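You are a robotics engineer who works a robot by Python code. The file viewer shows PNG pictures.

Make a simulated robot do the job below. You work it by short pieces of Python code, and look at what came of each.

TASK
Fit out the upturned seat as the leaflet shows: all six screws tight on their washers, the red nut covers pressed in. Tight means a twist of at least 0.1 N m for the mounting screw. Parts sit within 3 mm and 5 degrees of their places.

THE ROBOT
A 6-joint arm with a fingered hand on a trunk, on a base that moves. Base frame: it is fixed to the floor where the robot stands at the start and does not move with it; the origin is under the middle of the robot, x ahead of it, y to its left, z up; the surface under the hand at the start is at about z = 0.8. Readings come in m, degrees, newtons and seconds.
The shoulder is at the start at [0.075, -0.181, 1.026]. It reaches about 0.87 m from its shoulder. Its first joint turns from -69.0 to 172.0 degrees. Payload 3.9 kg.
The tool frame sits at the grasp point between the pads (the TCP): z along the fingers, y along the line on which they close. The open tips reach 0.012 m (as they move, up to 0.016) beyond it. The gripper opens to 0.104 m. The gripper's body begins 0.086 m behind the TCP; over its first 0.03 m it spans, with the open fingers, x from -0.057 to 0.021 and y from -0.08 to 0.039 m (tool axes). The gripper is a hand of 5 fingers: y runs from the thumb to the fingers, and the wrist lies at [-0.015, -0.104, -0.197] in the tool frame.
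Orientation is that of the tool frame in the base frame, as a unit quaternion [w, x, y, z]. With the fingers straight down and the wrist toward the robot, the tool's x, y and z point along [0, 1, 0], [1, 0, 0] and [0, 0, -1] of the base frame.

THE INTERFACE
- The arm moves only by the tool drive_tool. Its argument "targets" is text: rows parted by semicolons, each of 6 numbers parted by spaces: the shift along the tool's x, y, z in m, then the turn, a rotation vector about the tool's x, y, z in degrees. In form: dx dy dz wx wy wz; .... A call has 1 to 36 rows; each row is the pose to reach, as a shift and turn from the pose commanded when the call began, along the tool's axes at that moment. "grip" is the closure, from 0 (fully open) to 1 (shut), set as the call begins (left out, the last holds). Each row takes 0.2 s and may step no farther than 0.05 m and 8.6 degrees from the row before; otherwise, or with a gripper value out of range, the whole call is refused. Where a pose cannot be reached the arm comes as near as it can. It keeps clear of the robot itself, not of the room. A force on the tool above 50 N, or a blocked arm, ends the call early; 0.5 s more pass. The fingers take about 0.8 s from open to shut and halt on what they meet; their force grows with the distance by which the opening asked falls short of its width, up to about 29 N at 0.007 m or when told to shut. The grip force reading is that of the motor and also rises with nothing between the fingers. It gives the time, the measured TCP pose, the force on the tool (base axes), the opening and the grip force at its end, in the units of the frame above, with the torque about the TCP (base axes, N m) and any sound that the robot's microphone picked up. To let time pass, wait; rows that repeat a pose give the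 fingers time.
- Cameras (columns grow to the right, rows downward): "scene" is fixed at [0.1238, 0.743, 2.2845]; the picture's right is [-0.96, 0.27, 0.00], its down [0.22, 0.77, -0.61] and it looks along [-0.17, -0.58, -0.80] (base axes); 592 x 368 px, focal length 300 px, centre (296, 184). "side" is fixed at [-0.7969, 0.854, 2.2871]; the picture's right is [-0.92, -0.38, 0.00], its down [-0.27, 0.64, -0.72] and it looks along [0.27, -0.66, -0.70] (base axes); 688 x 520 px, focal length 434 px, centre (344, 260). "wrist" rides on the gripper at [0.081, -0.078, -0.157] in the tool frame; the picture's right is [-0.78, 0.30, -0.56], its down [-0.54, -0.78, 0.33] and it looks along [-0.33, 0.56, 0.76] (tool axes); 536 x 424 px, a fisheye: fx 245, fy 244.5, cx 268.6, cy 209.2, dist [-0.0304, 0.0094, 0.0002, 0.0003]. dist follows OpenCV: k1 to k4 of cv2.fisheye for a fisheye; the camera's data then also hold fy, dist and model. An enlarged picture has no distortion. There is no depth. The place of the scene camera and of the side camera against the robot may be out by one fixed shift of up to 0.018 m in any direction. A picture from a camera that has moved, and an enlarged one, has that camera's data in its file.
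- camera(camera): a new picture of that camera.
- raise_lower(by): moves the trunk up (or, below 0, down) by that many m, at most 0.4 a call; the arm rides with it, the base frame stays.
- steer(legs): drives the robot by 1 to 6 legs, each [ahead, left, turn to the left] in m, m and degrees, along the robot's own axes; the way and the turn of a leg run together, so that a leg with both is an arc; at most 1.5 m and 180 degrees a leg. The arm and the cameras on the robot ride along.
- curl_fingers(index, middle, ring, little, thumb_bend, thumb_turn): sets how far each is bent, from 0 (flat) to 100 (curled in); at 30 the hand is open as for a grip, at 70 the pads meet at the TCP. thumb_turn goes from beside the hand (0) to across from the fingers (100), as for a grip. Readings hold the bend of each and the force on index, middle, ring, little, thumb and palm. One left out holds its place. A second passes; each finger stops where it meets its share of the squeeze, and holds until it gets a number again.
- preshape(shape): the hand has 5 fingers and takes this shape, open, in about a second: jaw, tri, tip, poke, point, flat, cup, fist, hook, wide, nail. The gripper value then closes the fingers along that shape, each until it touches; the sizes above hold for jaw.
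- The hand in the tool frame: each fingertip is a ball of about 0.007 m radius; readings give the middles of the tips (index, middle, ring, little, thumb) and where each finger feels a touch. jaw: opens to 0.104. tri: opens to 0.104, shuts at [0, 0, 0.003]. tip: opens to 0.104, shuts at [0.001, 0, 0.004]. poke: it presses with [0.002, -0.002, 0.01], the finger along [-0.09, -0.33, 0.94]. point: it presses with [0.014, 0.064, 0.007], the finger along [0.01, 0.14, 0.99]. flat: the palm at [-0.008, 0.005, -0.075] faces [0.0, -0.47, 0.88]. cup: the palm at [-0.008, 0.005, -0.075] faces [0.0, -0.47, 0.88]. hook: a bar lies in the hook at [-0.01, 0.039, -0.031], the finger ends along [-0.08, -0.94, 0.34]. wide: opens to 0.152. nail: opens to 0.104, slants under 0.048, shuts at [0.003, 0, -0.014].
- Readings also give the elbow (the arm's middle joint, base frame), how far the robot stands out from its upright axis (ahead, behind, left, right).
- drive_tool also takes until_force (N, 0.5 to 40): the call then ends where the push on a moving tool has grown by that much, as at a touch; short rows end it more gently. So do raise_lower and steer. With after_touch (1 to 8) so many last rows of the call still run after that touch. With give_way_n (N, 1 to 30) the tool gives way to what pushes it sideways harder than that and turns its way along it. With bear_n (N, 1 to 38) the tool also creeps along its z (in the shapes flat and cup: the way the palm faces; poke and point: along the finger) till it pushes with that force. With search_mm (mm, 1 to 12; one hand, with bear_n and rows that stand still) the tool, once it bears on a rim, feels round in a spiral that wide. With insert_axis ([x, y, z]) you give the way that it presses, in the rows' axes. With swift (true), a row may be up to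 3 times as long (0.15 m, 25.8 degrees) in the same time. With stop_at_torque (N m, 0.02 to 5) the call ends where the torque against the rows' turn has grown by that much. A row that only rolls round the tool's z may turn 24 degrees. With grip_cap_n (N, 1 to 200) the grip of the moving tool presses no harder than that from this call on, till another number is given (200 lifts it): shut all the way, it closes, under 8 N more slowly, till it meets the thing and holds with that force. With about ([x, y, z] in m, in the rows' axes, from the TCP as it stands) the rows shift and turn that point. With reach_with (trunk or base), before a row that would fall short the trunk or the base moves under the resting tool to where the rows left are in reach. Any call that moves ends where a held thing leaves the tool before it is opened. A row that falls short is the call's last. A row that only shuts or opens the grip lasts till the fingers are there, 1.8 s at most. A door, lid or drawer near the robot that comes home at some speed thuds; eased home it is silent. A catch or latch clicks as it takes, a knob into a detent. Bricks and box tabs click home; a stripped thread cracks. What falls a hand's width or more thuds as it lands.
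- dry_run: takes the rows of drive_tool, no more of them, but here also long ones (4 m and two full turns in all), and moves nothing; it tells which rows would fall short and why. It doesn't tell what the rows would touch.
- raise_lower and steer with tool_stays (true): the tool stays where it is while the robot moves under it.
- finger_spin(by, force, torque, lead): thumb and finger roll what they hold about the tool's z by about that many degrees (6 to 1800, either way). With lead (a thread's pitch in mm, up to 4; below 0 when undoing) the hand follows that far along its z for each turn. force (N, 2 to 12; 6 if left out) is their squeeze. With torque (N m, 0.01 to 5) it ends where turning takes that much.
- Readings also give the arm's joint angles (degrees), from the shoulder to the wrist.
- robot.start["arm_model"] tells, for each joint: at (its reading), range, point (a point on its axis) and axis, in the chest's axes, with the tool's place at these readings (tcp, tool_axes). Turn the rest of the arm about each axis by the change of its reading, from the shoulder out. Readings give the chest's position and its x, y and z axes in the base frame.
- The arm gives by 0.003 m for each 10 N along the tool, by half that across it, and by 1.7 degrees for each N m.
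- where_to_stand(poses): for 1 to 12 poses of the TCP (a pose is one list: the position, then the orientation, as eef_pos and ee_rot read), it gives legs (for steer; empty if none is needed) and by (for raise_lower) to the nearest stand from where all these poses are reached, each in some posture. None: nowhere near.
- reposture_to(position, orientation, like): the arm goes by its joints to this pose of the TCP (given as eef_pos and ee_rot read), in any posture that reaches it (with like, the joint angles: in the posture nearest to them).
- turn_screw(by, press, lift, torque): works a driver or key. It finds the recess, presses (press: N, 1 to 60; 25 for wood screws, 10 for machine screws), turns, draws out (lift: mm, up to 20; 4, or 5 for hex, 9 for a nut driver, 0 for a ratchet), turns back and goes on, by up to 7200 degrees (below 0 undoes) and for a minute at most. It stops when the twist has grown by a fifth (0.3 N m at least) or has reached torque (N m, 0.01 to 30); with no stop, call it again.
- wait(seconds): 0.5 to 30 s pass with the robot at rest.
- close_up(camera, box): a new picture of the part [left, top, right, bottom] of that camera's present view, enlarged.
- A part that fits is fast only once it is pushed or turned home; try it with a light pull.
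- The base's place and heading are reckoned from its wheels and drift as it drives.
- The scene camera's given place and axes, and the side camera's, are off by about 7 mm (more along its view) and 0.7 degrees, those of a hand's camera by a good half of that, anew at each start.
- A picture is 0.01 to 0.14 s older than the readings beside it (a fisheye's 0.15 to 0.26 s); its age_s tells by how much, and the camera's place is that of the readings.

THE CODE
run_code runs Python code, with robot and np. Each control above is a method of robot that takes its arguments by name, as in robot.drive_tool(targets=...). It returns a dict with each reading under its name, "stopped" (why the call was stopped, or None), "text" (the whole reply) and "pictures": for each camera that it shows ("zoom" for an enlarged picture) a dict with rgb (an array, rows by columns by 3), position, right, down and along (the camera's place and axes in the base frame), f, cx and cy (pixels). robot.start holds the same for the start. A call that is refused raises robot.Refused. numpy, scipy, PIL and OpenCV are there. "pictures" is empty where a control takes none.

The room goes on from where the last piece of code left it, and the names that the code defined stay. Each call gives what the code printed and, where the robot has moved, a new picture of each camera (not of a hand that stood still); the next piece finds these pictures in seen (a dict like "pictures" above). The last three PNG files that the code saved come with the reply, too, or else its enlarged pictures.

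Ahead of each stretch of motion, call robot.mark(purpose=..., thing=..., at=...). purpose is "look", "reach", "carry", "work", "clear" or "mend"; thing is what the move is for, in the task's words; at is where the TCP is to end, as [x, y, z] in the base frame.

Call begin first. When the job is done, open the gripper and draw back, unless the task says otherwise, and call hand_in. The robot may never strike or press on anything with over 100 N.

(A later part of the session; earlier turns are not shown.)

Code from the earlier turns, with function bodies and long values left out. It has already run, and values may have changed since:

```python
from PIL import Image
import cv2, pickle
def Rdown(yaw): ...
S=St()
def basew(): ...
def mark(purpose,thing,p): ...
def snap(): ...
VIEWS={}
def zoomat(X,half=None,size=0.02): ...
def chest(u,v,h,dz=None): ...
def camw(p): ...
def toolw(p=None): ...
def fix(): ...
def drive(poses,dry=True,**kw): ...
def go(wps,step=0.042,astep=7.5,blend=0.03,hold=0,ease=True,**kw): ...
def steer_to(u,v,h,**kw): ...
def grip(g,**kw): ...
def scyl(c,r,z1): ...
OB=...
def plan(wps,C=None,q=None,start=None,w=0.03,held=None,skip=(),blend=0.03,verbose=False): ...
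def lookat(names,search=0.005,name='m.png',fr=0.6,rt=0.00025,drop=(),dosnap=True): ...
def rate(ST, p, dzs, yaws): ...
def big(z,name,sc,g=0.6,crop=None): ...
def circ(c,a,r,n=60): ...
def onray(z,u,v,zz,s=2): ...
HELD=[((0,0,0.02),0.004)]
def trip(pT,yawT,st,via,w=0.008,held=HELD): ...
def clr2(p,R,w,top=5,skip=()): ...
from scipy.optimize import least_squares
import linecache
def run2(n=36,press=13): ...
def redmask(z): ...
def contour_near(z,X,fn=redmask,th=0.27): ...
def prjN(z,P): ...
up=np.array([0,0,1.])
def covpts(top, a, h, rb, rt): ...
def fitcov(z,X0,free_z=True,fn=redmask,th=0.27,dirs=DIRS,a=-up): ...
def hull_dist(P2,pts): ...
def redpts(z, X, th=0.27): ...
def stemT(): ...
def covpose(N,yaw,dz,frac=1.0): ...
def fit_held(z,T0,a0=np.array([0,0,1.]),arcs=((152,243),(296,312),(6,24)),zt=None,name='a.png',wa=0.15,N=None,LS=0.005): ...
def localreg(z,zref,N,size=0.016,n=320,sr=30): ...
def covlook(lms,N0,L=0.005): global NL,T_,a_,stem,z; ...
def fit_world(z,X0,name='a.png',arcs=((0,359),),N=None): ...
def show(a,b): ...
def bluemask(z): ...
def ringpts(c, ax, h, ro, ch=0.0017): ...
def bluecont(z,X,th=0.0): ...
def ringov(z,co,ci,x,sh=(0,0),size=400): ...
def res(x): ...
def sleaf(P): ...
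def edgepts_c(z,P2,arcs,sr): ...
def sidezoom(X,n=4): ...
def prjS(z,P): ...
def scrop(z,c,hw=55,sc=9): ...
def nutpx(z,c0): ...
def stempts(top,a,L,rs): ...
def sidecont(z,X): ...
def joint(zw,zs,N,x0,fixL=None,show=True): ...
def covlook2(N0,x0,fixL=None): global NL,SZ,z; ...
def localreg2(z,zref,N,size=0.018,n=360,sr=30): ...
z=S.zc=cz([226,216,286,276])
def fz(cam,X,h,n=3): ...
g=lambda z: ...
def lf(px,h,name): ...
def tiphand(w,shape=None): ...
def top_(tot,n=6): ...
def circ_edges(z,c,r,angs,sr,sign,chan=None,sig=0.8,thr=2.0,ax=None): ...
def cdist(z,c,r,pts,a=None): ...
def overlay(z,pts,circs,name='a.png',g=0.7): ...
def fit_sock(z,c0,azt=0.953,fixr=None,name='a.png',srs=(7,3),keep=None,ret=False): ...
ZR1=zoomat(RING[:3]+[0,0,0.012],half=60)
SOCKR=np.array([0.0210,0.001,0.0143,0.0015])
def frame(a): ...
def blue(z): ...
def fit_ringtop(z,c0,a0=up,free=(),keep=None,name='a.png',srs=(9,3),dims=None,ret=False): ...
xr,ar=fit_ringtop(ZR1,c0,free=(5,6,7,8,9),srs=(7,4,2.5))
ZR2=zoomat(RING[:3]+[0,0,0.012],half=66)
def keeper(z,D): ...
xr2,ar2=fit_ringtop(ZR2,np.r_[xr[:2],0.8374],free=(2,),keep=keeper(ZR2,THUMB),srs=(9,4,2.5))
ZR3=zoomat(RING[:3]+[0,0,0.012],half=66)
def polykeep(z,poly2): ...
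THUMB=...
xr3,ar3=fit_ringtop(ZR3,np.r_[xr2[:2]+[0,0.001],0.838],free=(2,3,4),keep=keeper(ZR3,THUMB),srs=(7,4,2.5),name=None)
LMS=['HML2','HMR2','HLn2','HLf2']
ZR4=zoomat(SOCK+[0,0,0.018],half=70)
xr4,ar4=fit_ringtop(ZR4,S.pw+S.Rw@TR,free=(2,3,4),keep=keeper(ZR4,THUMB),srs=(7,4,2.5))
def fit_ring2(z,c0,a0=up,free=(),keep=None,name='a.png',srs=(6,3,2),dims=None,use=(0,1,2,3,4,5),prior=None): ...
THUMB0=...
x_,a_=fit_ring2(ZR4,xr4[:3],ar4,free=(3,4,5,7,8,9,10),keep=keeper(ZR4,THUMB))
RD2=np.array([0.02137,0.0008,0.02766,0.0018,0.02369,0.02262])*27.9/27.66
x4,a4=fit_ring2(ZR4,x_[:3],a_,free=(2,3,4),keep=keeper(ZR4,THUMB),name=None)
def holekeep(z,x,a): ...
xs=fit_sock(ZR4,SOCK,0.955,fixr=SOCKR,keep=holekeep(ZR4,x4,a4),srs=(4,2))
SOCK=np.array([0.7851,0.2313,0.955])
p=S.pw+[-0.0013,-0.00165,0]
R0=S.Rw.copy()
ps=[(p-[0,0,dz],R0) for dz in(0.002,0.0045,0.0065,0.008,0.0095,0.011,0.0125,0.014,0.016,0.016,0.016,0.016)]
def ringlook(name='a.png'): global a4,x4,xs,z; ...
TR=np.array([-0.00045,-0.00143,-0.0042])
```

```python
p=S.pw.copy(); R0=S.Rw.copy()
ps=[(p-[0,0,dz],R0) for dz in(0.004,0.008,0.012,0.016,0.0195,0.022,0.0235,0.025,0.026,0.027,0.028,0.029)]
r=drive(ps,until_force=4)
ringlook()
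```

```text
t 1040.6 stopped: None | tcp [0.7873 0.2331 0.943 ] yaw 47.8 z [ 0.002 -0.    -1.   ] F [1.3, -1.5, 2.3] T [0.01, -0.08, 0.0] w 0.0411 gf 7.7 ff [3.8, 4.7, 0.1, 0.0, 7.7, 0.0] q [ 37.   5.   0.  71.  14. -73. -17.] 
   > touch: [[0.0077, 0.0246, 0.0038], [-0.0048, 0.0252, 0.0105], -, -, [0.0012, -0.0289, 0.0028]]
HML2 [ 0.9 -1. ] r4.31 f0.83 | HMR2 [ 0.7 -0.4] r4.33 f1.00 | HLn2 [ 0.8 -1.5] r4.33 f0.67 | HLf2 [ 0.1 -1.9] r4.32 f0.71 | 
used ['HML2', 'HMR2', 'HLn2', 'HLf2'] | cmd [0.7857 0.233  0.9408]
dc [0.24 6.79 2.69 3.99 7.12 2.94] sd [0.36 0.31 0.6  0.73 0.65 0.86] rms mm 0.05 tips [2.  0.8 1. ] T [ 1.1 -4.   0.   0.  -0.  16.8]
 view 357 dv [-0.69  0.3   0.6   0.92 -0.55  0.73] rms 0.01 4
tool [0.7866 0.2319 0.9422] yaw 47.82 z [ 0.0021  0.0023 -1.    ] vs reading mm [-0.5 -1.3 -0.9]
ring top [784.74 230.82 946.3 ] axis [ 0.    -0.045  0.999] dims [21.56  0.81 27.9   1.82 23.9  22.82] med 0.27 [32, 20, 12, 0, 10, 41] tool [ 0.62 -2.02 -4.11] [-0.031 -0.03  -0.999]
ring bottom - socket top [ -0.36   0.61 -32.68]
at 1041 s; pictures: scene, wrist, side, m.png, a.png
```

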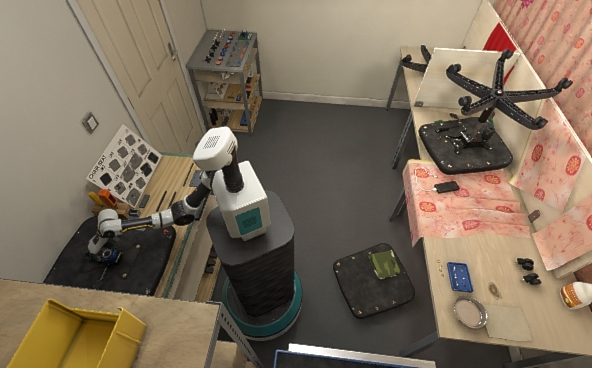

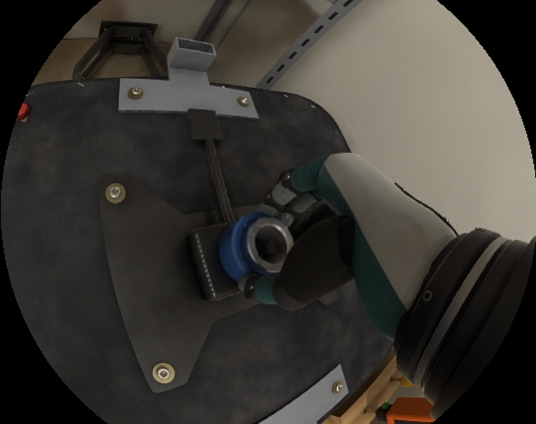

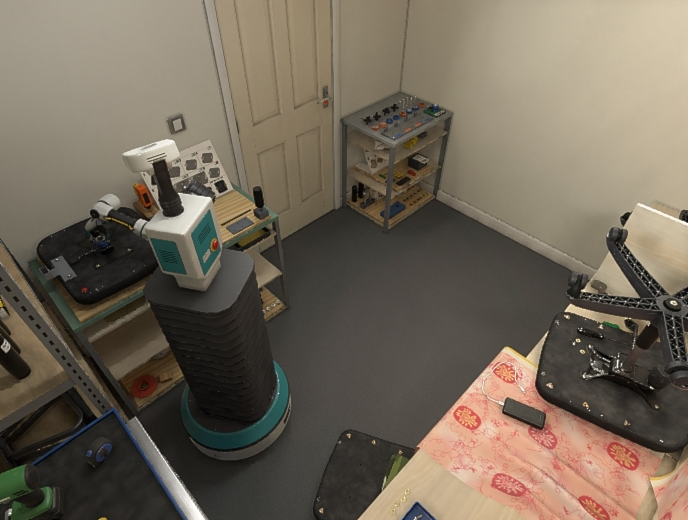

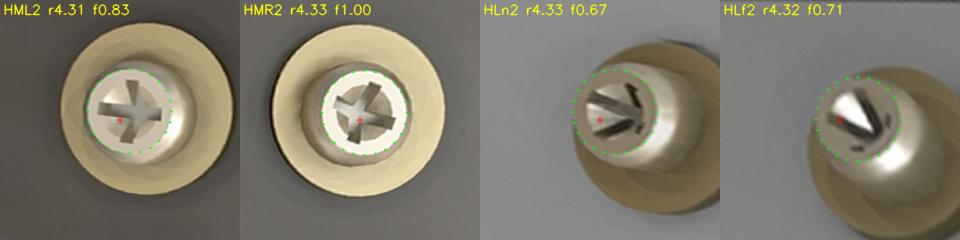

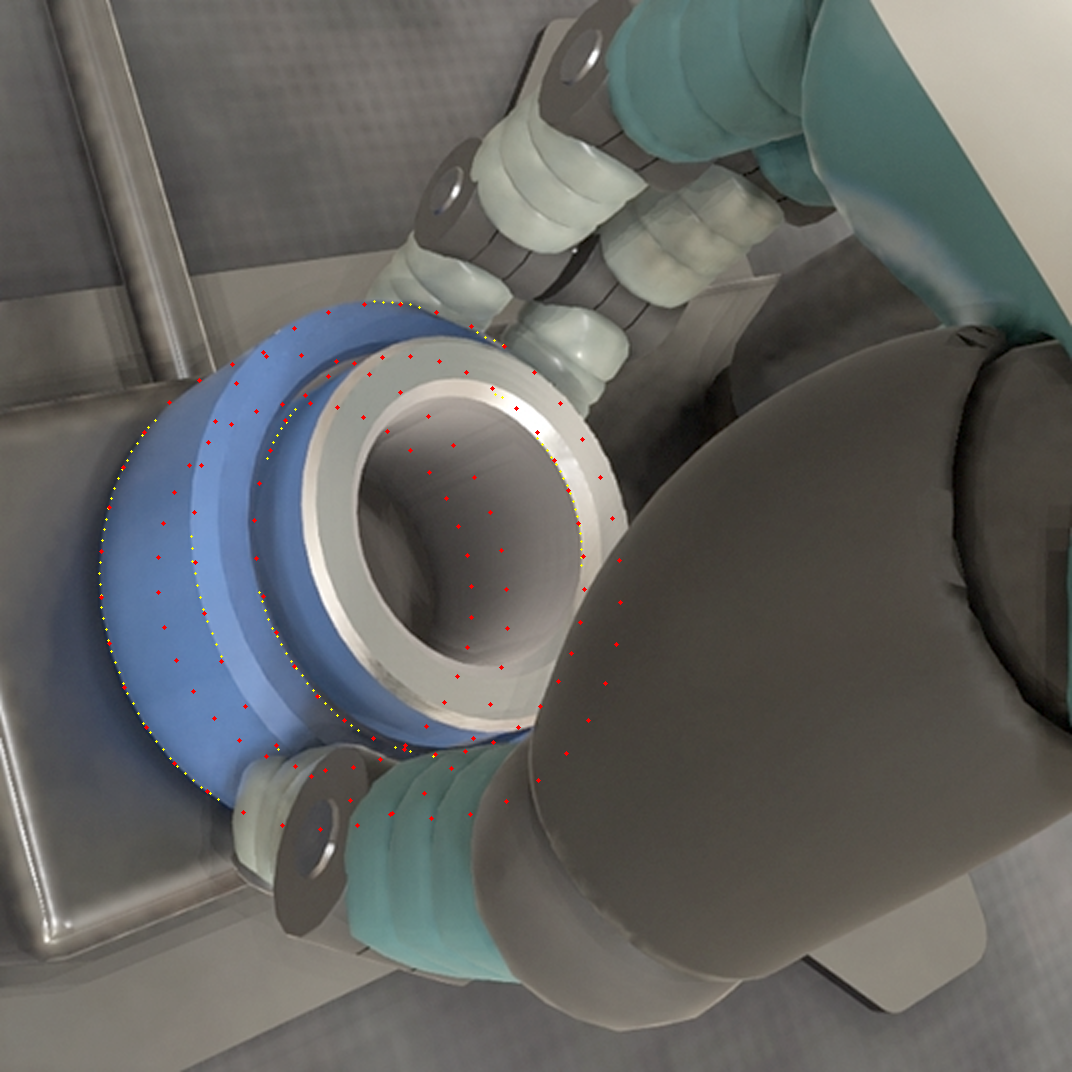

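```python
print(S.r['fingertips'],S.r['bend'])
mark('work','blue ring',S.pw-[0,0,0.001])
ZA_=S.zc
p=S.pw.copy(); R0=S.Rw.copy()
r=drive([(p-[0,0,0.0007*k],R0) for k in range(1,6)],dry=False,until_force=4); print(S.r['fingertips'])
lookat(LMS); z=S.zc=zoomat(SOCK+[0,0,-0.012],half=60)
for z_ in(ZA_,z):
    x4,a4=fit_ring2(z_,np.r_[SOCK[:2],0.947],up,free=(2,),keep=keeper(z_,THUMB),use=(2,5),srs=(6,3))
```

```text
[[0.0091, 0.0269, 0.0039], [-0.0086, 0.0269, 0.004], [-0.0247, -0.0044, -0.0652], [-0.0373, -0.0063, -0.0694], [0.0012, -0.0313, 0.0029]] [55.0, 55.0, 100.0, 100.0, 53.0, 100.0]
t 1041.8 stopped: None | tcp [0.7871 0.2314 0.9399] yaw 47.8 z [ 0.002 -0.    -1.   ] F [0.5, -2.1, 4.2] T [0.07, -0.11, -0.02] w 0.0415 gf 7.6 ff [4.0, 4.0, 0.1, 0.0, 7.7, 0.1] q [ 37.   5.   0.  71.  15. -72. -17.] 
   > touch: [[0.0081, 0.0247, 0.0037], [-0.0051, 0.025, 0.0106], -, -, [0.0, -0.0277, 0.0023]]
[[0.0091, 0.0269, 0.0039], [-0.0086, 0.0269, 0.004], [-0.0247, -0.0044, -0.0652], [-0.0373, -0.0063, -0.0694], [-0.0015, -0.0298, 0.0029]]
HML2 [-1.2 -1.2] r4.30 f0.85 | HMR2 [-1.4 -0.7] r4.33 f1.00 | HLn2 [-1.1 -1.8] r4.31 f0.68 | HLf2 [-1.7 -2. ] r4.32 f0.69 | 
used ['HML2', 'HMR2', 'HLn2', 'HLf2'] | cmd [0.7866 0.2319 0.9387]
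dc [0.24 6.79 2.7  3.98 7.12 2.95] sd [0.36 0.31 0.6  0.73 0.65 0.86] rms mm 0.05 tips [2.  0.8 1. ] T [ 1.5 -4.1  0.   0.  -0.1 17.1]
 view 358 dv [ 0.96  0.63  0.67  0.44 -0.05  1.12] rms 0.01 4
tool [0.7866 0.2318 0.9404] yaw 47.78 z [ 0.0031  0.0036 -1.    ] vs reading mm [-0.7  0.2  0.5]
ring top [784.33 231.47 947.16] axis [0. 0. 1.] dims [21.56  0.81 27.9   1.82 23.9  22.82] med 0.09 [41, 40] tool [ 1.37 -1.81 -4.98] [-0.     0.003 -1.   ]
ring top [784.43 231.41 946.69] axis [0. 0. 1.] dims [21.56  0.81 27.9   1.82 23.9  22.82] med 0.13 [41, 40] tool [ 1.38 -1.74 -6.29] [ 0.     0.005 -1.   ]
at 1042 s; pictures: scene, wrist, side, m.png, a.png
```

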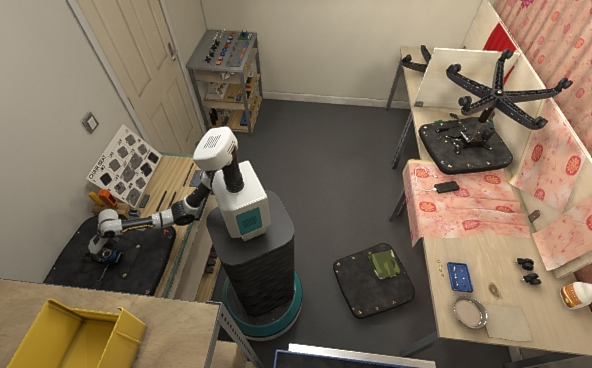

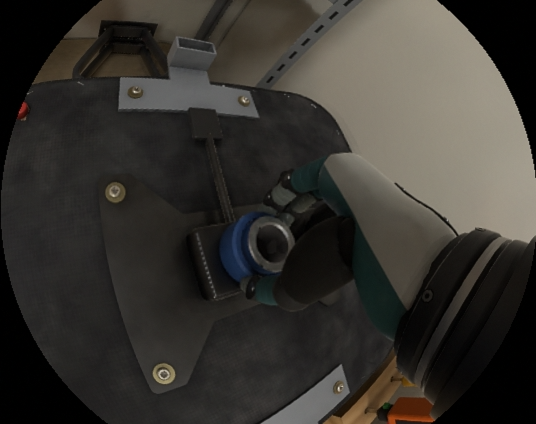

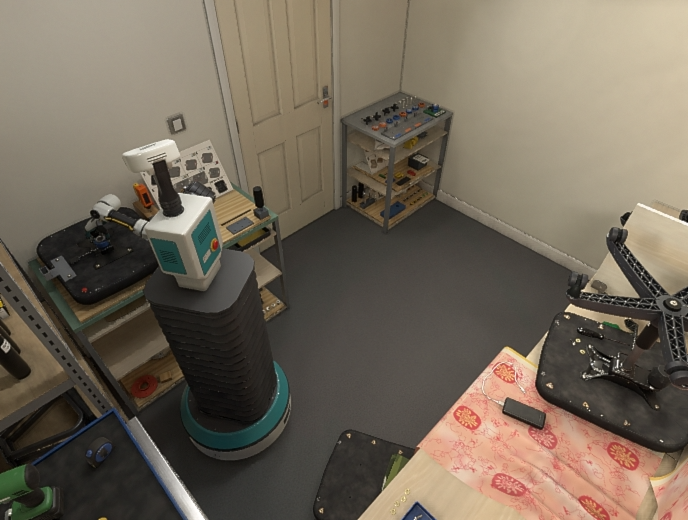

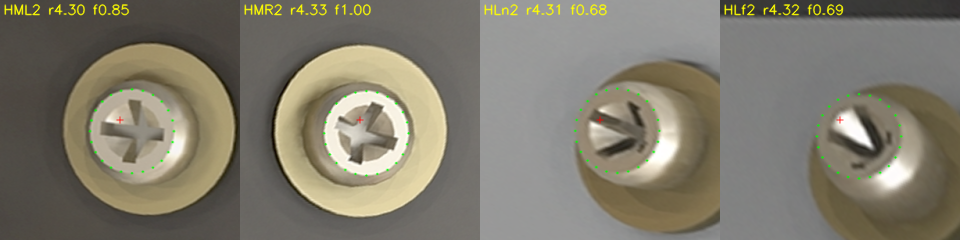

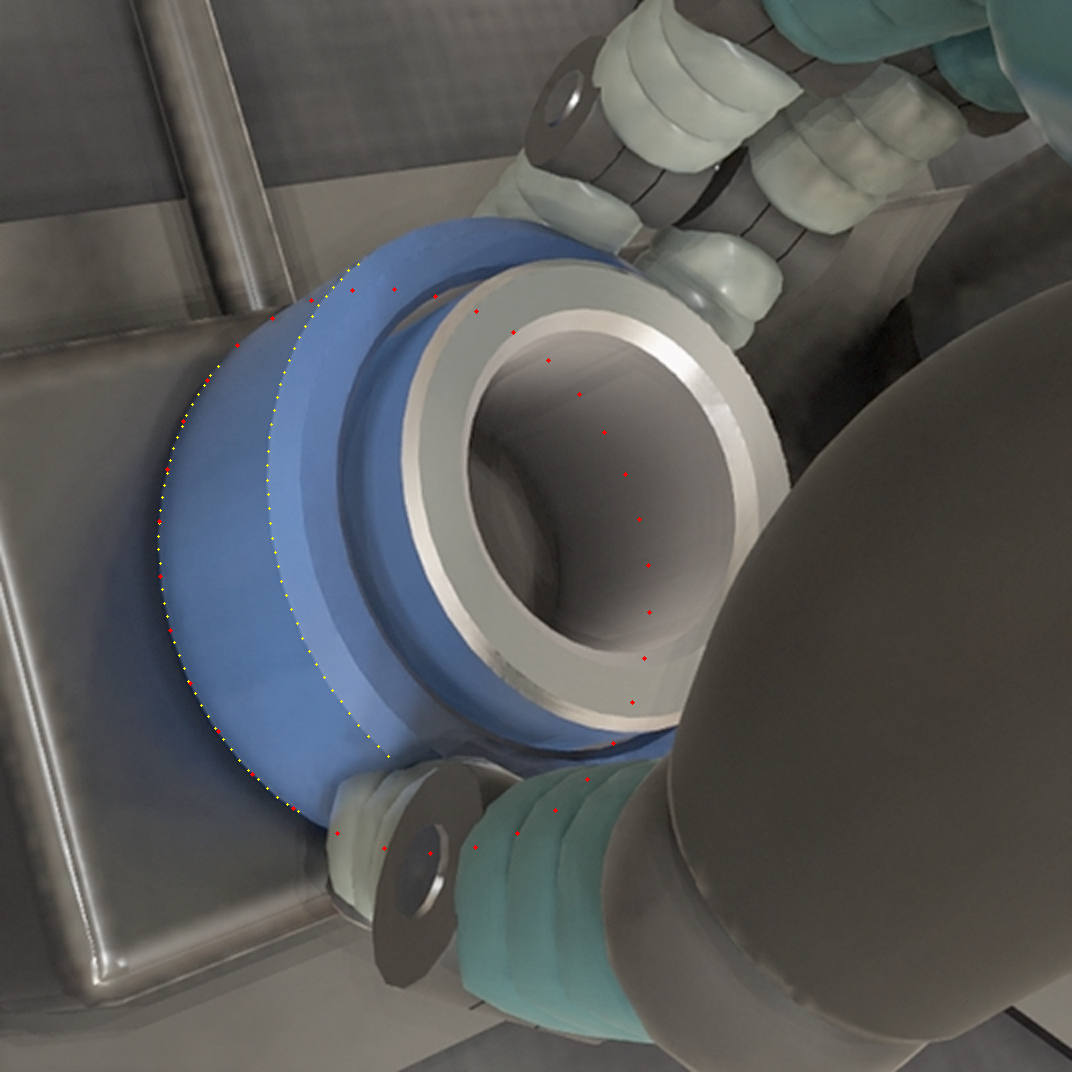

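```python
OB['ring']=scyl(SOCK[:2],0.028,0.947)
snap(); ZLs=fz('side',(0.55,-0.497,0.905),17,4); ZLc=fz('scene',(0.55,-0.497,0.905),17,4)
g=lambda z:np.clip(255*(z['rgb']/255.)**0.7,0,255).astype('uint8')
def drawS(z,Ps,name,sc=2):
    v=cv2.resize(g(z),None,fx=sc,fy=sc,interpolation=cv2.INTER_CUBIC)
    for P,col in Ps:
        for q in prjS(z,P): cv2.circle(v,tuple(((q+.5)*sc-.5).round().astype(int).tolist()),2,col,-1)
    Image.fromarray(v).save(name)
L0=np.array([0.55,-0.497,0.995]); blk=np.array([(u,v,z_) for u in(0.522,0.579) for v in(-0.468,-0.525) for z_ in(0.8145,0.855)])
Ps=[(circ(L0,up,0.022,30),(255,0,0)),(circ(L0-[0,0,0.12],up,0.025,30),(255,0,0)),(blk,(0,255,255))]
drawS(ZLs,Ps,'a.png'); drawS(ZLc,Ps,'b.png')
ST=np.array([(u,v,h) for u in(0.06,0.09,0.125) for v in(0.04,0.07,0.10,0.13,0.16) for h in(-30,-20,-10,0,10)]+[tuple(basew())])
yl=[-75,-60,-45,-30,-15]
s_lift=rate(ST,(0.55,-0.497,0.965),(0,0.07,0.14),yl)
for i in np.argsort(-s_lift.max(1))[:10]: print(ST[i],s_lift[i].round())
ST=np.array([(u,v,h) for u in(0.03,0.06,0.09,0.125) for v in(0.04,0.07,0.10,0.13,0.16) for h in(20,30,35,40,50)]+[tuple(basew())])
ys=[-15,0,15,30,45]; s_=rate(ST,np.r_[SOCK[:2],1.055],(0,0.07),ys)
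for i in list(np.argsort(-s_.max(1))[:10])+[-1]: print(ST[i].round(3),s_[i].round())
```

```text
[  0.06   0.1  -20.  ] [27. 33. 35. 35. 32.]
[  0.09   0.16 -10.  ] [28. 30. 33. 34. 29.]
[  0.09   0.13 -20.  ] [31. 33. 34. 34. 32.]
[  0.06   0.13 -10.  ] [28. 30. 32. 34. 32.]
[  0.125   0.16  -20.   ] [30. 32. 33. 33. 31.]
[  0.125   0.13  -30.   ] [26. 28. 30. 33. 28.]
[  0.125   0.16  -10.   ] [23. 26. 30. 33. 33.]
[  0.125   0.13  -10.   ] [18. 22. 26. 30. 32.]
[  0.09   0.13 -10.  ] [23. 26. 29. 31. 31.]
[  0.06   0.07 -20.  ] [28. 30. 31. 31. 30.]
[ 0.03  0.07 40.  ] [27. 30. 32. 35. 34.]
[ 0.03  0.04 40.  ] [16. 27. 29. 32. 35.]
[ 0.03  0.1  35.  ] [25. 27. 29. 32. 35.]
[ 0.03  0.16 30.  ] [24. 26. 29. 32. 33.]
[ 0.03  0.13 35.  ] [27. 29. 32. 33. 32.]
[ 0.03  0.1  40.  ] [29. 31. 32. 32. 31.]
[ 0.03  0.07 35.  ] [16. 24. 26. 29. 32.]
[ 0.03  0.13 30.  ] [22. 24. 26. 29. 32.]
[ 0.06  0.04 40.  ] [23. 25. 28. 31. 31.]
[ 0.03  0.04 50.  ] [27. 29. 30. 31. 31.]
[ 0.128  0.098 32.018] [14. 16. 19. 20. 19.]
at 1042 s; pictures: a.png, b.png
```

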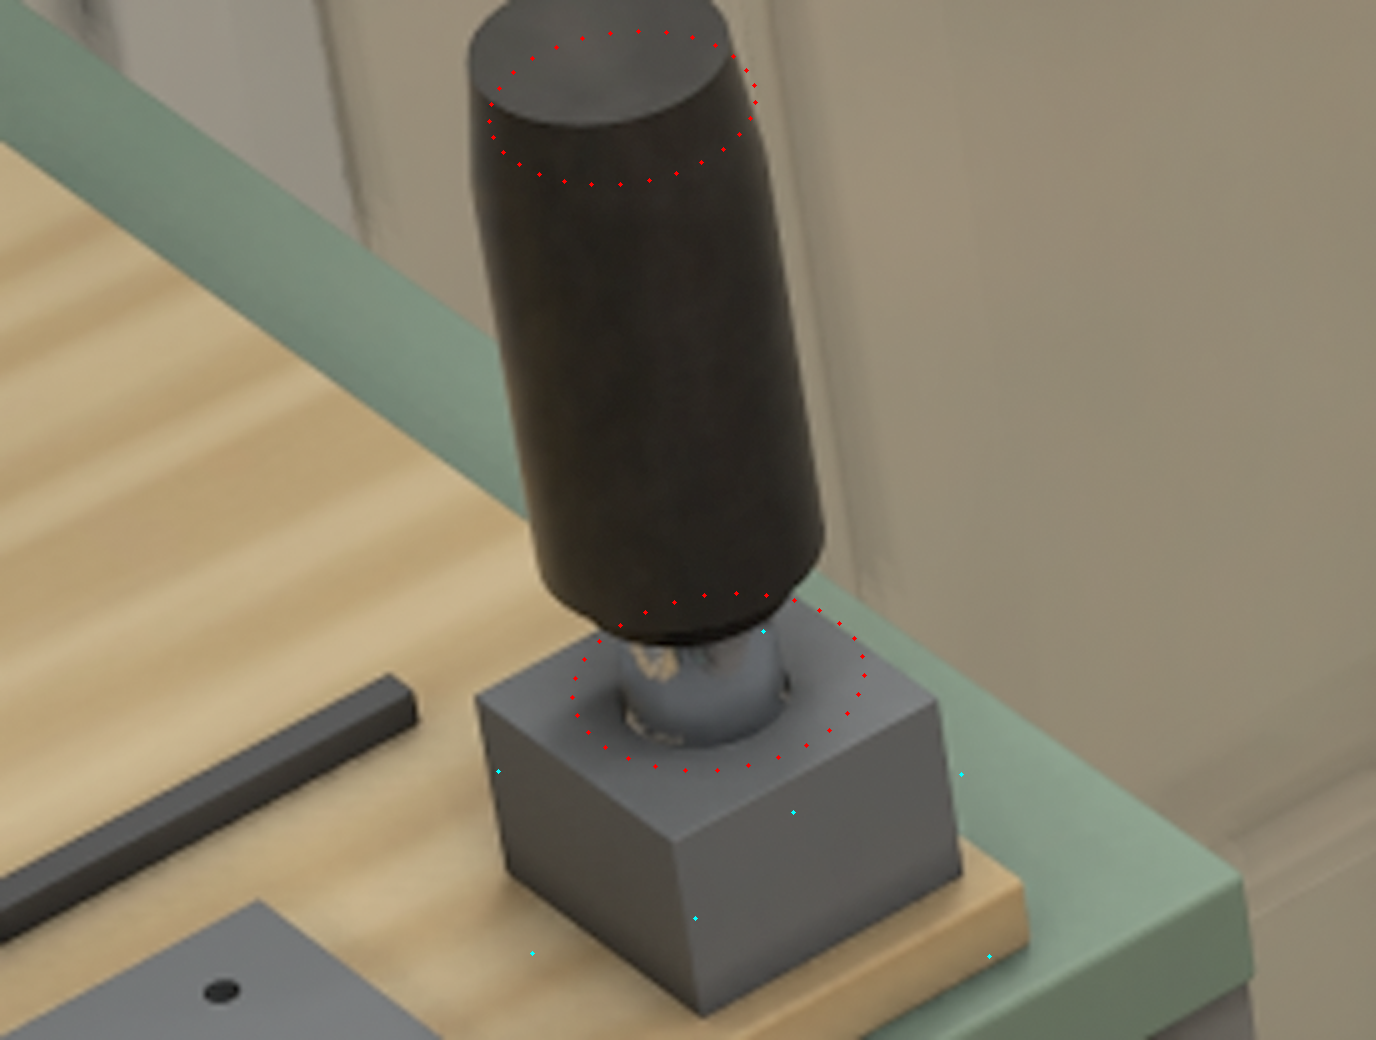

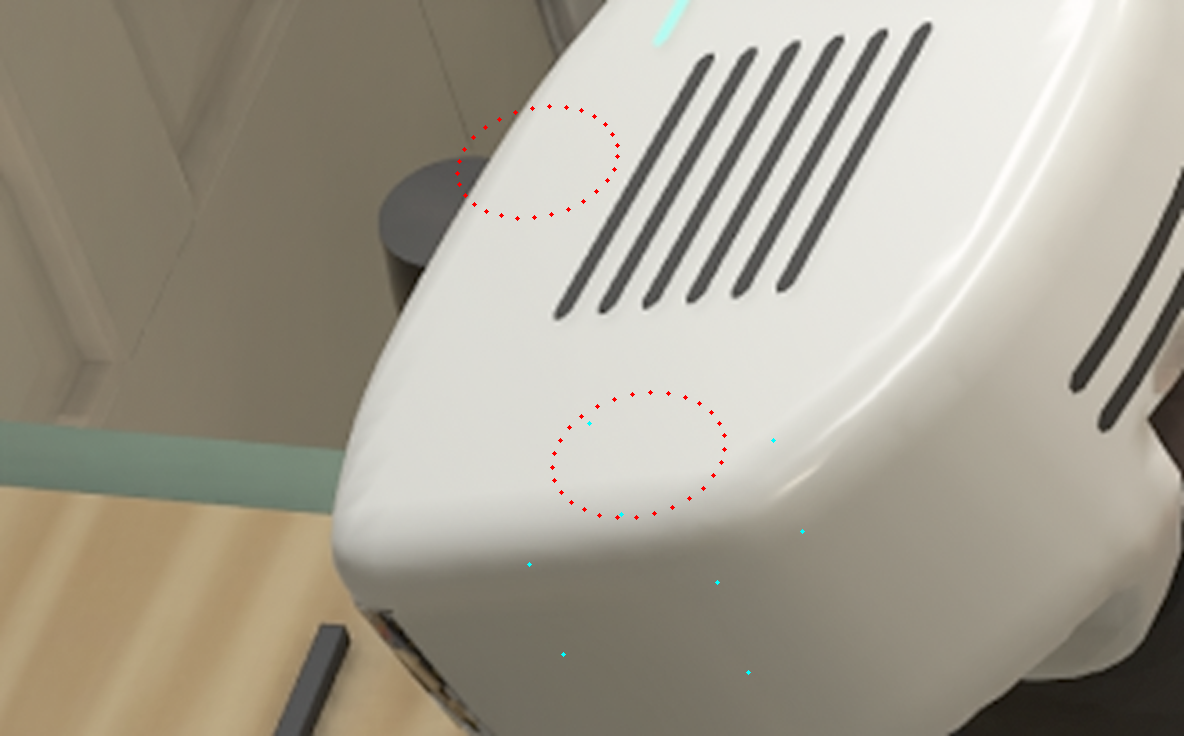

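```python
n=0
for i in range(1,600):
    k='code%d'%i
    if k in linecache.cache:
        s=''.join(linecache.cache[k][2])
        if "mark('reach'" in s and 'driver' in s.split("mark('reach'")[1][:40] and n<3: print('#--',i); print(s[:1300]); n+=1
print(HELD)
```

```text
#-- 132
mark('reach','electric driver',G0)
go(wps,blend=0.05); steer_to(*stD)
r=upd(robot.preshape(shape='tri')); rep(); print(r['fingertips'])
go([(G0+[0,0,0.062],0)],hold=2,grip=0.36); print(S.r['fingertips'])
lookat(['WRf','WRn','MR_far','MR_near','m2f'],search=0.008)
#-- 259
mark('clear','screw for the left bracket, near hole',S.pw+[0,0,0.03])
go([(S.pw+[0,0,0.028],S.Rw)],step=0.012,grip=0.80,grip_cap_n=200)
mark('reach','power driver',G0)
go([(S.pw+[0.005,-0.005,0.03],S.Rw),(np.array([0.77,0.36,1.03]),Rdown(40)),(p,R)],grip=0.36)
steer_to(*stD)
lookat(['HRn','HRf','w5','w6','MR_far','MR_near','m2f','m2n'],search=0.008)
z=zoomat(DRV,half=45); big(z,'a.png',1.5,0.7); S.zd=z; print(prj(z,DRV)*1.5)
#-- 510
ims=[]
for n in('ML_near','MR_near'):
    m=meas(np.r_[LM[n][:2],0.9068],0.0043,0.003,label=n); print(n,((m['Y']-LM[n])*1000).round(2),m['r'],m['fr']); ims.append(m['im'])
Image.fromarray(np.hstack(ims)).save('b.png')
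mark('clear','mechanism screw (left)',S.pw+[0,0,0.03])
go([(S.pw+[0,0,0.028],S.Rw)],step=0.012,grip=0.80,grip_cap_n=200)
mark('reach','power driver',G0)
p,R=carry_over(pT,-5,stD)
go([(S.pw+[0.002,-0.01,0.035],S.Rw),(np.array([0.70,0.20,1.04]),Rdown(40)),(p,R)],grip=0.36)
steer_to(*stD)
lookat(['HRn2','HRf2','CR','HLn2','HLf2','p1','p2'],search=0.008)
z=zoomat(DRV,half=45); big(z,'a.png',1.5,0.7); S.zd=z; print(prj(z,DRV)*1.5)

[((0, 0, 0.02), 0.004)]
at 1042 s; pictures: none, as the robot has not moved
```

```python
stF=(0.105,0.135,-12); YL=-35; RL=Rdown(YL); LT=np.array([0.550,-0.497,0.992])
OB['lift']=scyl(LT[:2],0.025,0.993)
print(rate(np.array([stF]),LT-[0,0,0.028],(0,0.07,0.15),[-50,-35,-20]).round())
p0,R0=S.pw.copy(),S.Rw.copy()
pT=np.array([0.53,-0.37,1.05])
wps=trip(pT,-32,stF,[(p0+[0,0,0.03],R0),(p0+[-0.006,-0.012,0.07],R0)],w=0.034,held=None)
qT=S.planq.copy()
print(plan([(LT+[0,0.01,0.05],RL),(LT+[0,0,0.03],RL),(LT-[0,0,0.028],RL)],C=chest(*stF),q=qT,start=(pT,Rdown(-32)),w=0.034))
print(clr2(p0,R0,0.035,skip=('ring','sock')))
```

```text
[[26. 29. 30.]]
[0.784 0.031 1.05 ] 12 n 8 margin 24 err 0.0000 elbow_z 1.07 maxdq 8 det -38..-23 q [ 24.  30.   0. 102.  17. -91.  22.]
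    ring 0.007(tip@0), sock 0.012(tip@0), knob 0.018(tip@0), mbox 0.026(tip@0)
   steer driver 0.063(tip@1), lift 0.078(tip@11), tubeR 0.105(tip@1), leaf 0.141(tip@2)
n 7 margin 26 err 0.0002 elbow_z 1.09 maxdq 10 det -29..-23 q [ 34.  32.   0.  65.  20. -66.  11.]
    lift -0.001(hand4@6), liftbase 0.098(tip@6), table 0.138(tip@6), rail2 0.275(tip@0)
mbox 7.6(mtip), knob 10.5(rPIP), lever 15.0(itip), seat 35.6(mtip), table 115.1(mtip)
at 1042 s; pictures: none, as the robot has not moved
```

```python
mark('clear','blue ring',p0+[0,0,0.05])
grip(0.35,grip_cap_n=200); print(S.r['fingertips'])
wps=trip(pT,-32,stF,[(p0+[0,0,0.03],R0),(p0+[-0.006,-0.012,0.07],R0)],w=0.034,held=None)
go(wps,step=0.036,blend=0.025,hold=1)
lookat(['HML2','HMR2','HRn2','HRf2']); ZR5=zoomat(SOCK-[0,0,0.015],half=36); big(ZR5,'a.png',2,0.7)
mark('reach','gas lift',LT-[0,0,0.028])
steer_to(*stF)
go([(LT+[0,0.008,0.05],RL),(LT+[0,0,0.035],RL)],step=0.036,blend=0.02,hold=4,grip=0.32)
snap(); fix(); ZG1=zoomat(LT-[0,0,0.06],half=90); big(ZG1,'b.png',2,0.7); print(S.r['fingertips'])
```

```text
t 1044.0 stopped: None | tcp [0.7855 0.2326 0.9407] yaw 47.8 z [ 0.002  0.002 -1.   ] F [0.7, -0.2, -0.4] T [-0.02, 0.01, -0.01] w 0.0672 gf 0.1 ff [0.0, 0.0, 0.0, 0.1, 0.1, 0.0] q [ 37.   5.   0.  71.  15. -72. -17.] 
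   > mean force: [0.3, -0.28, 0.24]
[[0.0092, 0.0418, 0.0045], [-0.0088, 0.0409, 0.0042], [-0.0244, -0.0075, -0.0567], [-0.0363, -0.0081, -0.0625], [-0.0007, -0.0424, 0.0033]]
[0.784 0.031 1.05 ] 12 n 8 margin 24 err 0.0000 elbow_z 1.07 maxdq 8 det -38..-23 q [ 24.  30.   0. 102.  17. -91.  22.]
    ring 0.007(tip@0), sock 0.012(tip@0), knob 0.018(tip@0), mbox 0.026(tip@0)
   steer driver 0.064(tip@1), lift 0.078(tip@11), tubeR 0.105(tip@1), leaf 0.142(tip@2)
t 1046.5 stopped: None | tcp [0.7848 0.0337 1.05  ] yaw 12.2 z [-0.004 -0.003 -1.   ] F [0.0, -0.3, -0.1] T [0.01, -0.04, -0.01] w 0.0673 gf 0.1 ff [0.0, 0.0, 0.0, 0.0, 0.0, 0.0] q [ 25.  28.   0. 102.  16. -92.  22.] 
HML2 [0.4 0.6] r4.30 f0.72 | HMR2 [0.  0.2] r4.35 f0.89 | HRn2 [-0.5  0.3] r4.33 f0.99 | HRf2 [-0.8 -0.1] r4.32 f0.85 | 
used ['HML2', 'HMR2', 'HRn2', 'HRf2'] | cmd [0.7844 0.0306 1.05  ]
dc [0.23 6.81 2.7  4.01 7.16 2.92] sd [0.36 0.31 0.6  0.72 0.65 0.86] rms mm 0.05 tips [2.  0.8 1. ] T [ 1.6 -4.4  0.   0.  -0.1 17.7]
 view 360 dv [-0.1   0.19  0.26 -2.11 -1.03  2.57] rms 0.02 4
tool [0.7855 0.0338 1.0489] yaw 12.43 z [-0.0035 -0.0011 -1.    ] vs reading mm [ 0.6  0.  -1.1]
t 1049.0 stopped: None | tcp [ 0.5314 -0.3684  1.049 ] yaw -32.0 z [-0.005  0.003 -1.   ] F [-0.5, 0.0, 0.6] T [0.01, -0.02, 0.02] w 0.0673 gf 0.0 ff [0.0, 0.0, 0.0, 0.1, 0.0, 0.0] q [ 25.  28.   0. 102.  16. -92.  22.] 
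base [  0.1019   0.1332 -12.1465]
t 1051.5 stopped: None | tcp [ 0.5502 -0.4967  1.0291] yaw -34.7 z [-0.    -0.003 -1.   ] F [-0.5, 0.3, 0.3] T [-0.04, 0.02, 0.07] w 0.0696 gf 0.0 ff [0.0, 0.1, 0.0, 0.0, 0.0, 0.1] q [ 36.  35.   0.  73.  22. -76.  12.] 
   > mean force: [-0.11, 0.06, -0.04]
tool [ 0.5511 -0.4981  1.0274] yaw -34.80 z [-0.0004 -0.0029 -1.    ] vs reading mm [ 0.9 -1.5 -1.7]
[[0.0094, 0.0415, 0.0034], [-0.0088, 0.0416, 0.0037], [-0.0241, -0.007, -0.0546], [-0.0363, -0.0081, -0.0625], [-0.0007, -0.0431, 0.003]]
at 1052 s; pictures: scene, wrist, side, m.png, a.png, b.png
```

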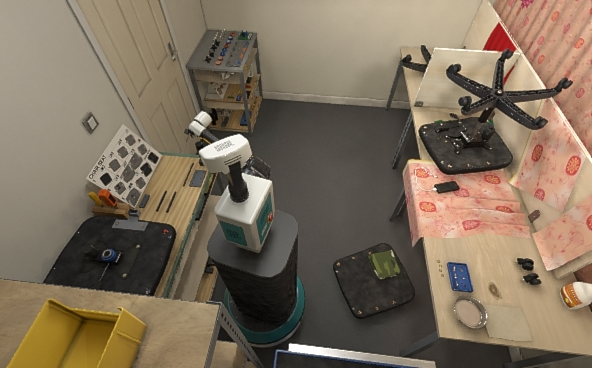

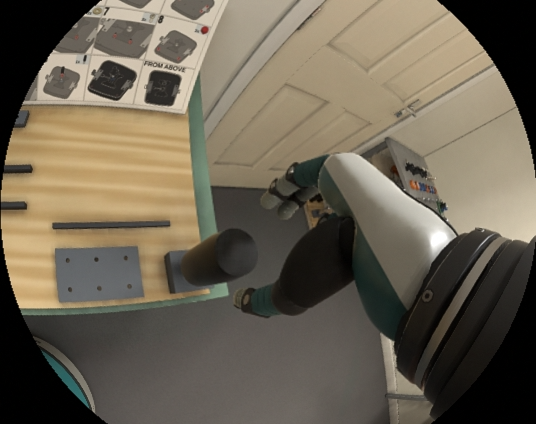

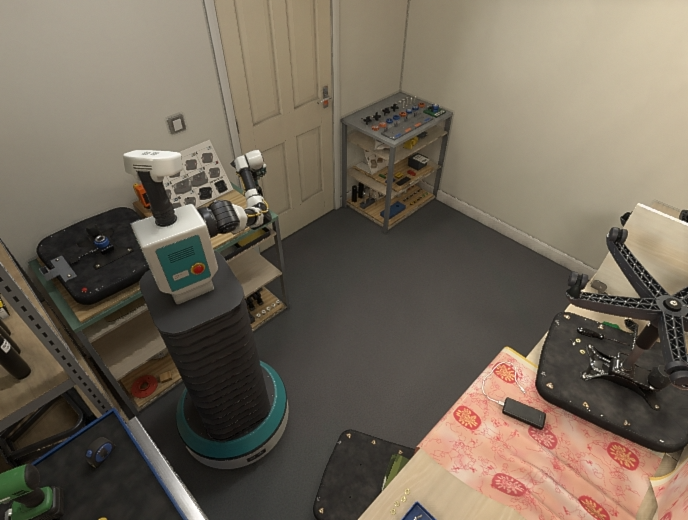

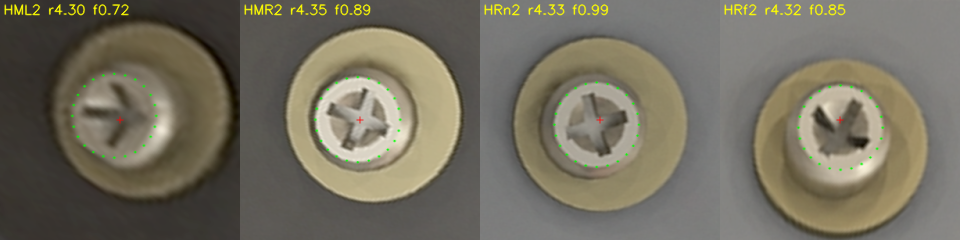

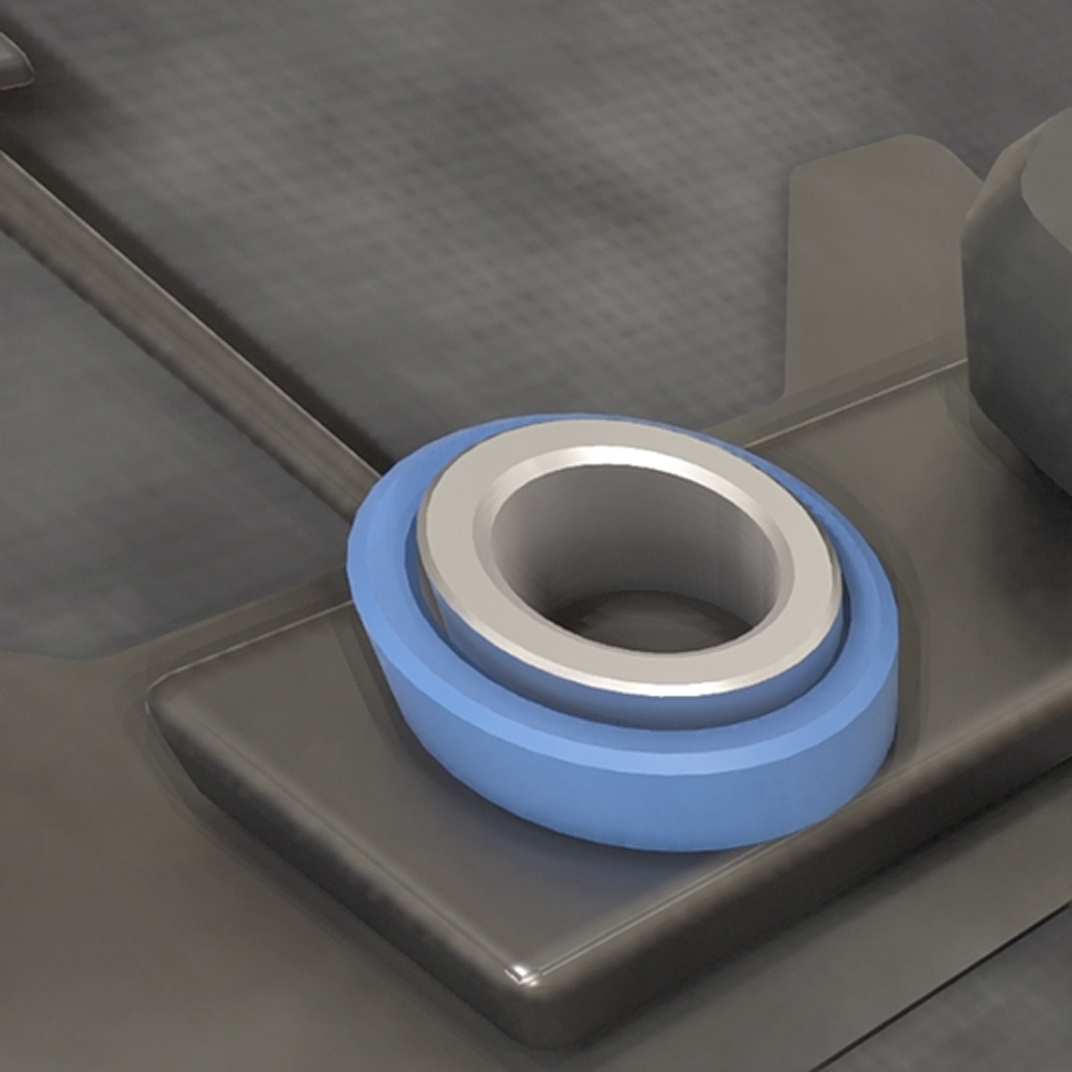

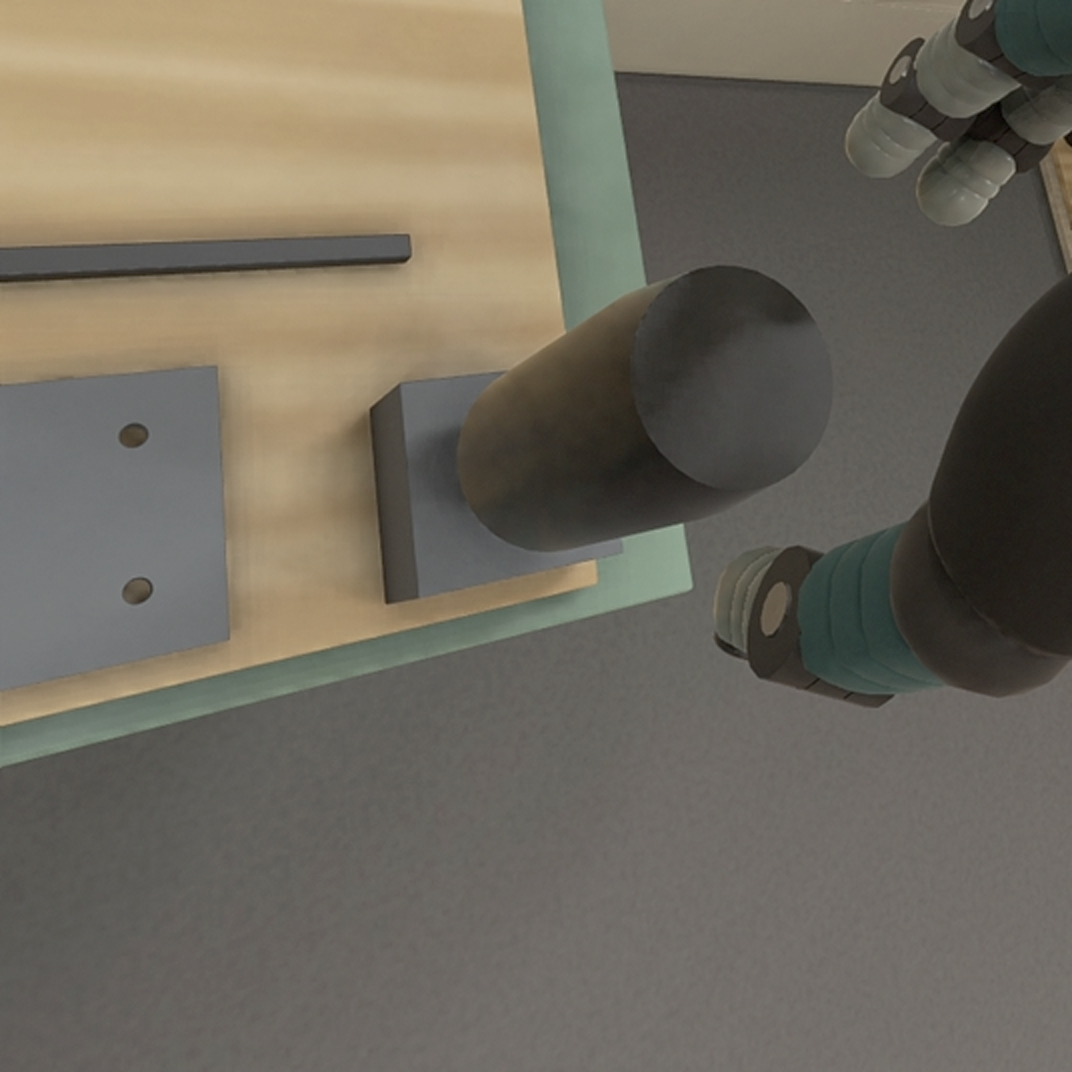

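```python
z=ZG1
b0=[onray(z,*q,0.8145) for q in((370,409),(386,603))]; print(b0)
for zt in(0.853,0.855,0.857): print(zt,[onray(z,*q,zt).round(4) for q in((400,383),(417,597),(623,552))])
print('screw holder holes',[onray(z,*q,0.8225).round(4) for q in((133,435),(137,590))])
ZG2=zoomat(LT-[0,0,0.045],half=48); 
def fit_top(z,zt,c0,r0=0.022,keep=None,srs=(10,4,2)):
    x=np.r_[c0[:2],r0]
    for sr in srs:
        E=circ_edges(z,np.r_[x[:2],zt],x[2],np.arange(0,360,3),sr,0,thr=1.0)
        if keep is not None: E=E[keep(E)]
        s=least_squares(lambda x:cdist(z,np.r_[x[:2],zt],x[2],E),x,x_scale=1e-3,loss='cauchy',f_scale=0.5); x=s.x
    return x,E,np.median(np.abs(s.fun))
for zt in(0.988,0.992,0.996):
    x,E,m=fit_top(ZG2,zt,onray(z,731,377,zt)); print(zt,x.round(4),m.round(2))
    if zt==0.992: overlay(ZG2,[E],[(circ(np.r_[x[:2],zt],up,x[2],30),(255,0,0)),(circ(np.r_[x[:2],zt-0.028],up,0.025,40),(0,255,255)),(circ(np.r_[x[:2],0.887],up,0.025,40),(0,255,255))],'a.png',0.55)
ZLs2=fz('side',(0.55,-0.497,0.93),24,3); Image.fromarray(g(ZLs2)).save('b.png')
```

```text
[array([ 0.5826, -0.4652,  0.8145]), array([ 0.5258, -0.4654,  0.8145])]
0.853 [array([ 0.583 , -0.4654,  0.853 ]), array([ 0.5258, -0.465 ,  0.853 ]), array([ 0.5257, -0.5231,  0.853 ])]
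0.855 [array([ 0.5827, -0.4649,  0.855 ]), array([ 0.5258, -0.4645,  0.855 ]), array([ 0.5258, -0.5223,  0.855 ])]
0.857 [array([ 0.5824, -0.4644,  0.857 ]), array([ 0.5258, -0.464 ,  0.857 ]), array([ 0.5258, -0.5215,  0.857 ])]
screw holder holes [array([ 0.582 , -0.4049,  0.8225]), array([ 0.5422, -0.405 ,  0.8225])]
0.988 [ 0.5548 -0.4955  0.0222] 0.16
0.992 [ 0.5542 -0.4933  0.0217] 0.16
0.996 [ 0.5537 -0.4911  0.0213] 0.16
at 1052 s; pictures: a.png, b.png
```

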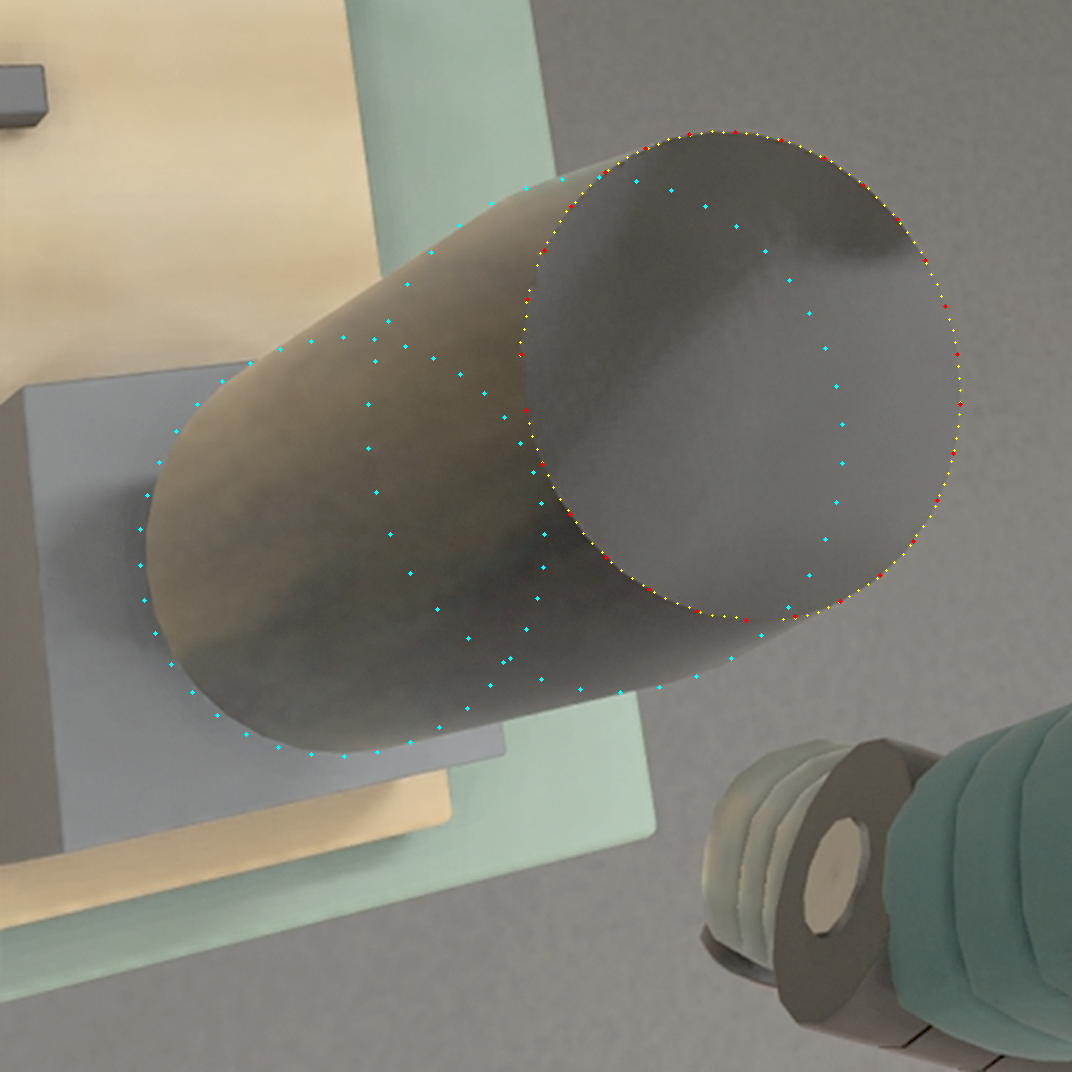

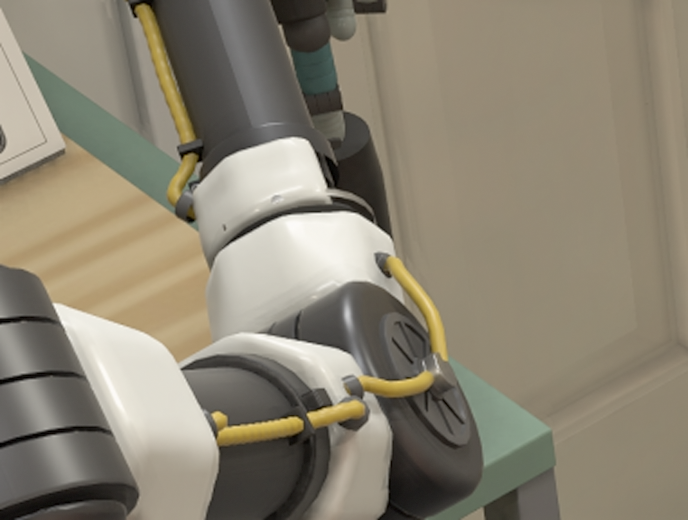

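```python
LT=np.array([0.5544,-0.4942,0.9903]); OB['lift']=scyl(LT[:2],0.025,0.9903)
PL=LT-RL@np.array([0.0,-0.001,-0.029])
ps=[(PL+[-0.001,-0.001,0.055],RL)]+[(PL+[0,0,dz],RL) for dz in(0.042,0.03,0.02,0.012,0.007,0.004,0.002,0,0,0,0)]
r=drive(ps,until_force=3); snap(); fix()
ZG3=zoomat(LT-[0,0,0.04],half=80); big(ZG3,'b.png',2,0.55); print(S.r['fingertips'],S.r['touch'])
```

```text
t 1055.2 stopped: None | tcp [ 0.5546 -0.4924  0.962 ] yaw -35.3 z [-0.003 -0.002 -1.   ] F [1.4, 0.2, 0.8] T [0.03, 0.0, 0.0] w 0.0696 gf 0.2 ff [0.0, 0.0, 0.0, 0.1, 0.0, 0.0] q [ 34.  32.   0.  66.  19. -66.  12.] 
   > mean force: [-0.19, 0.14, 0.05]
tool [ 0.5554 -0.4942  0.9608] yaw -35.26 z [-0.0007 -0.0022 -1.    ] vs reading mm [ 0.8 -1.8 -1.2]
Traceback (most recent call last):
  File "code613", line 5, in <module>
    ZG3=zoomat(LT-[0,0,0.04],half=80); big(ZG3,'b.png',2,0.55); print(S.r['fingertips'],S.r['touch'])
                                                                                        ~~~^^^^^^^^^
KeyError: 'touch'
at 1055 s; pictures: scene, wrist, side, b.png
```

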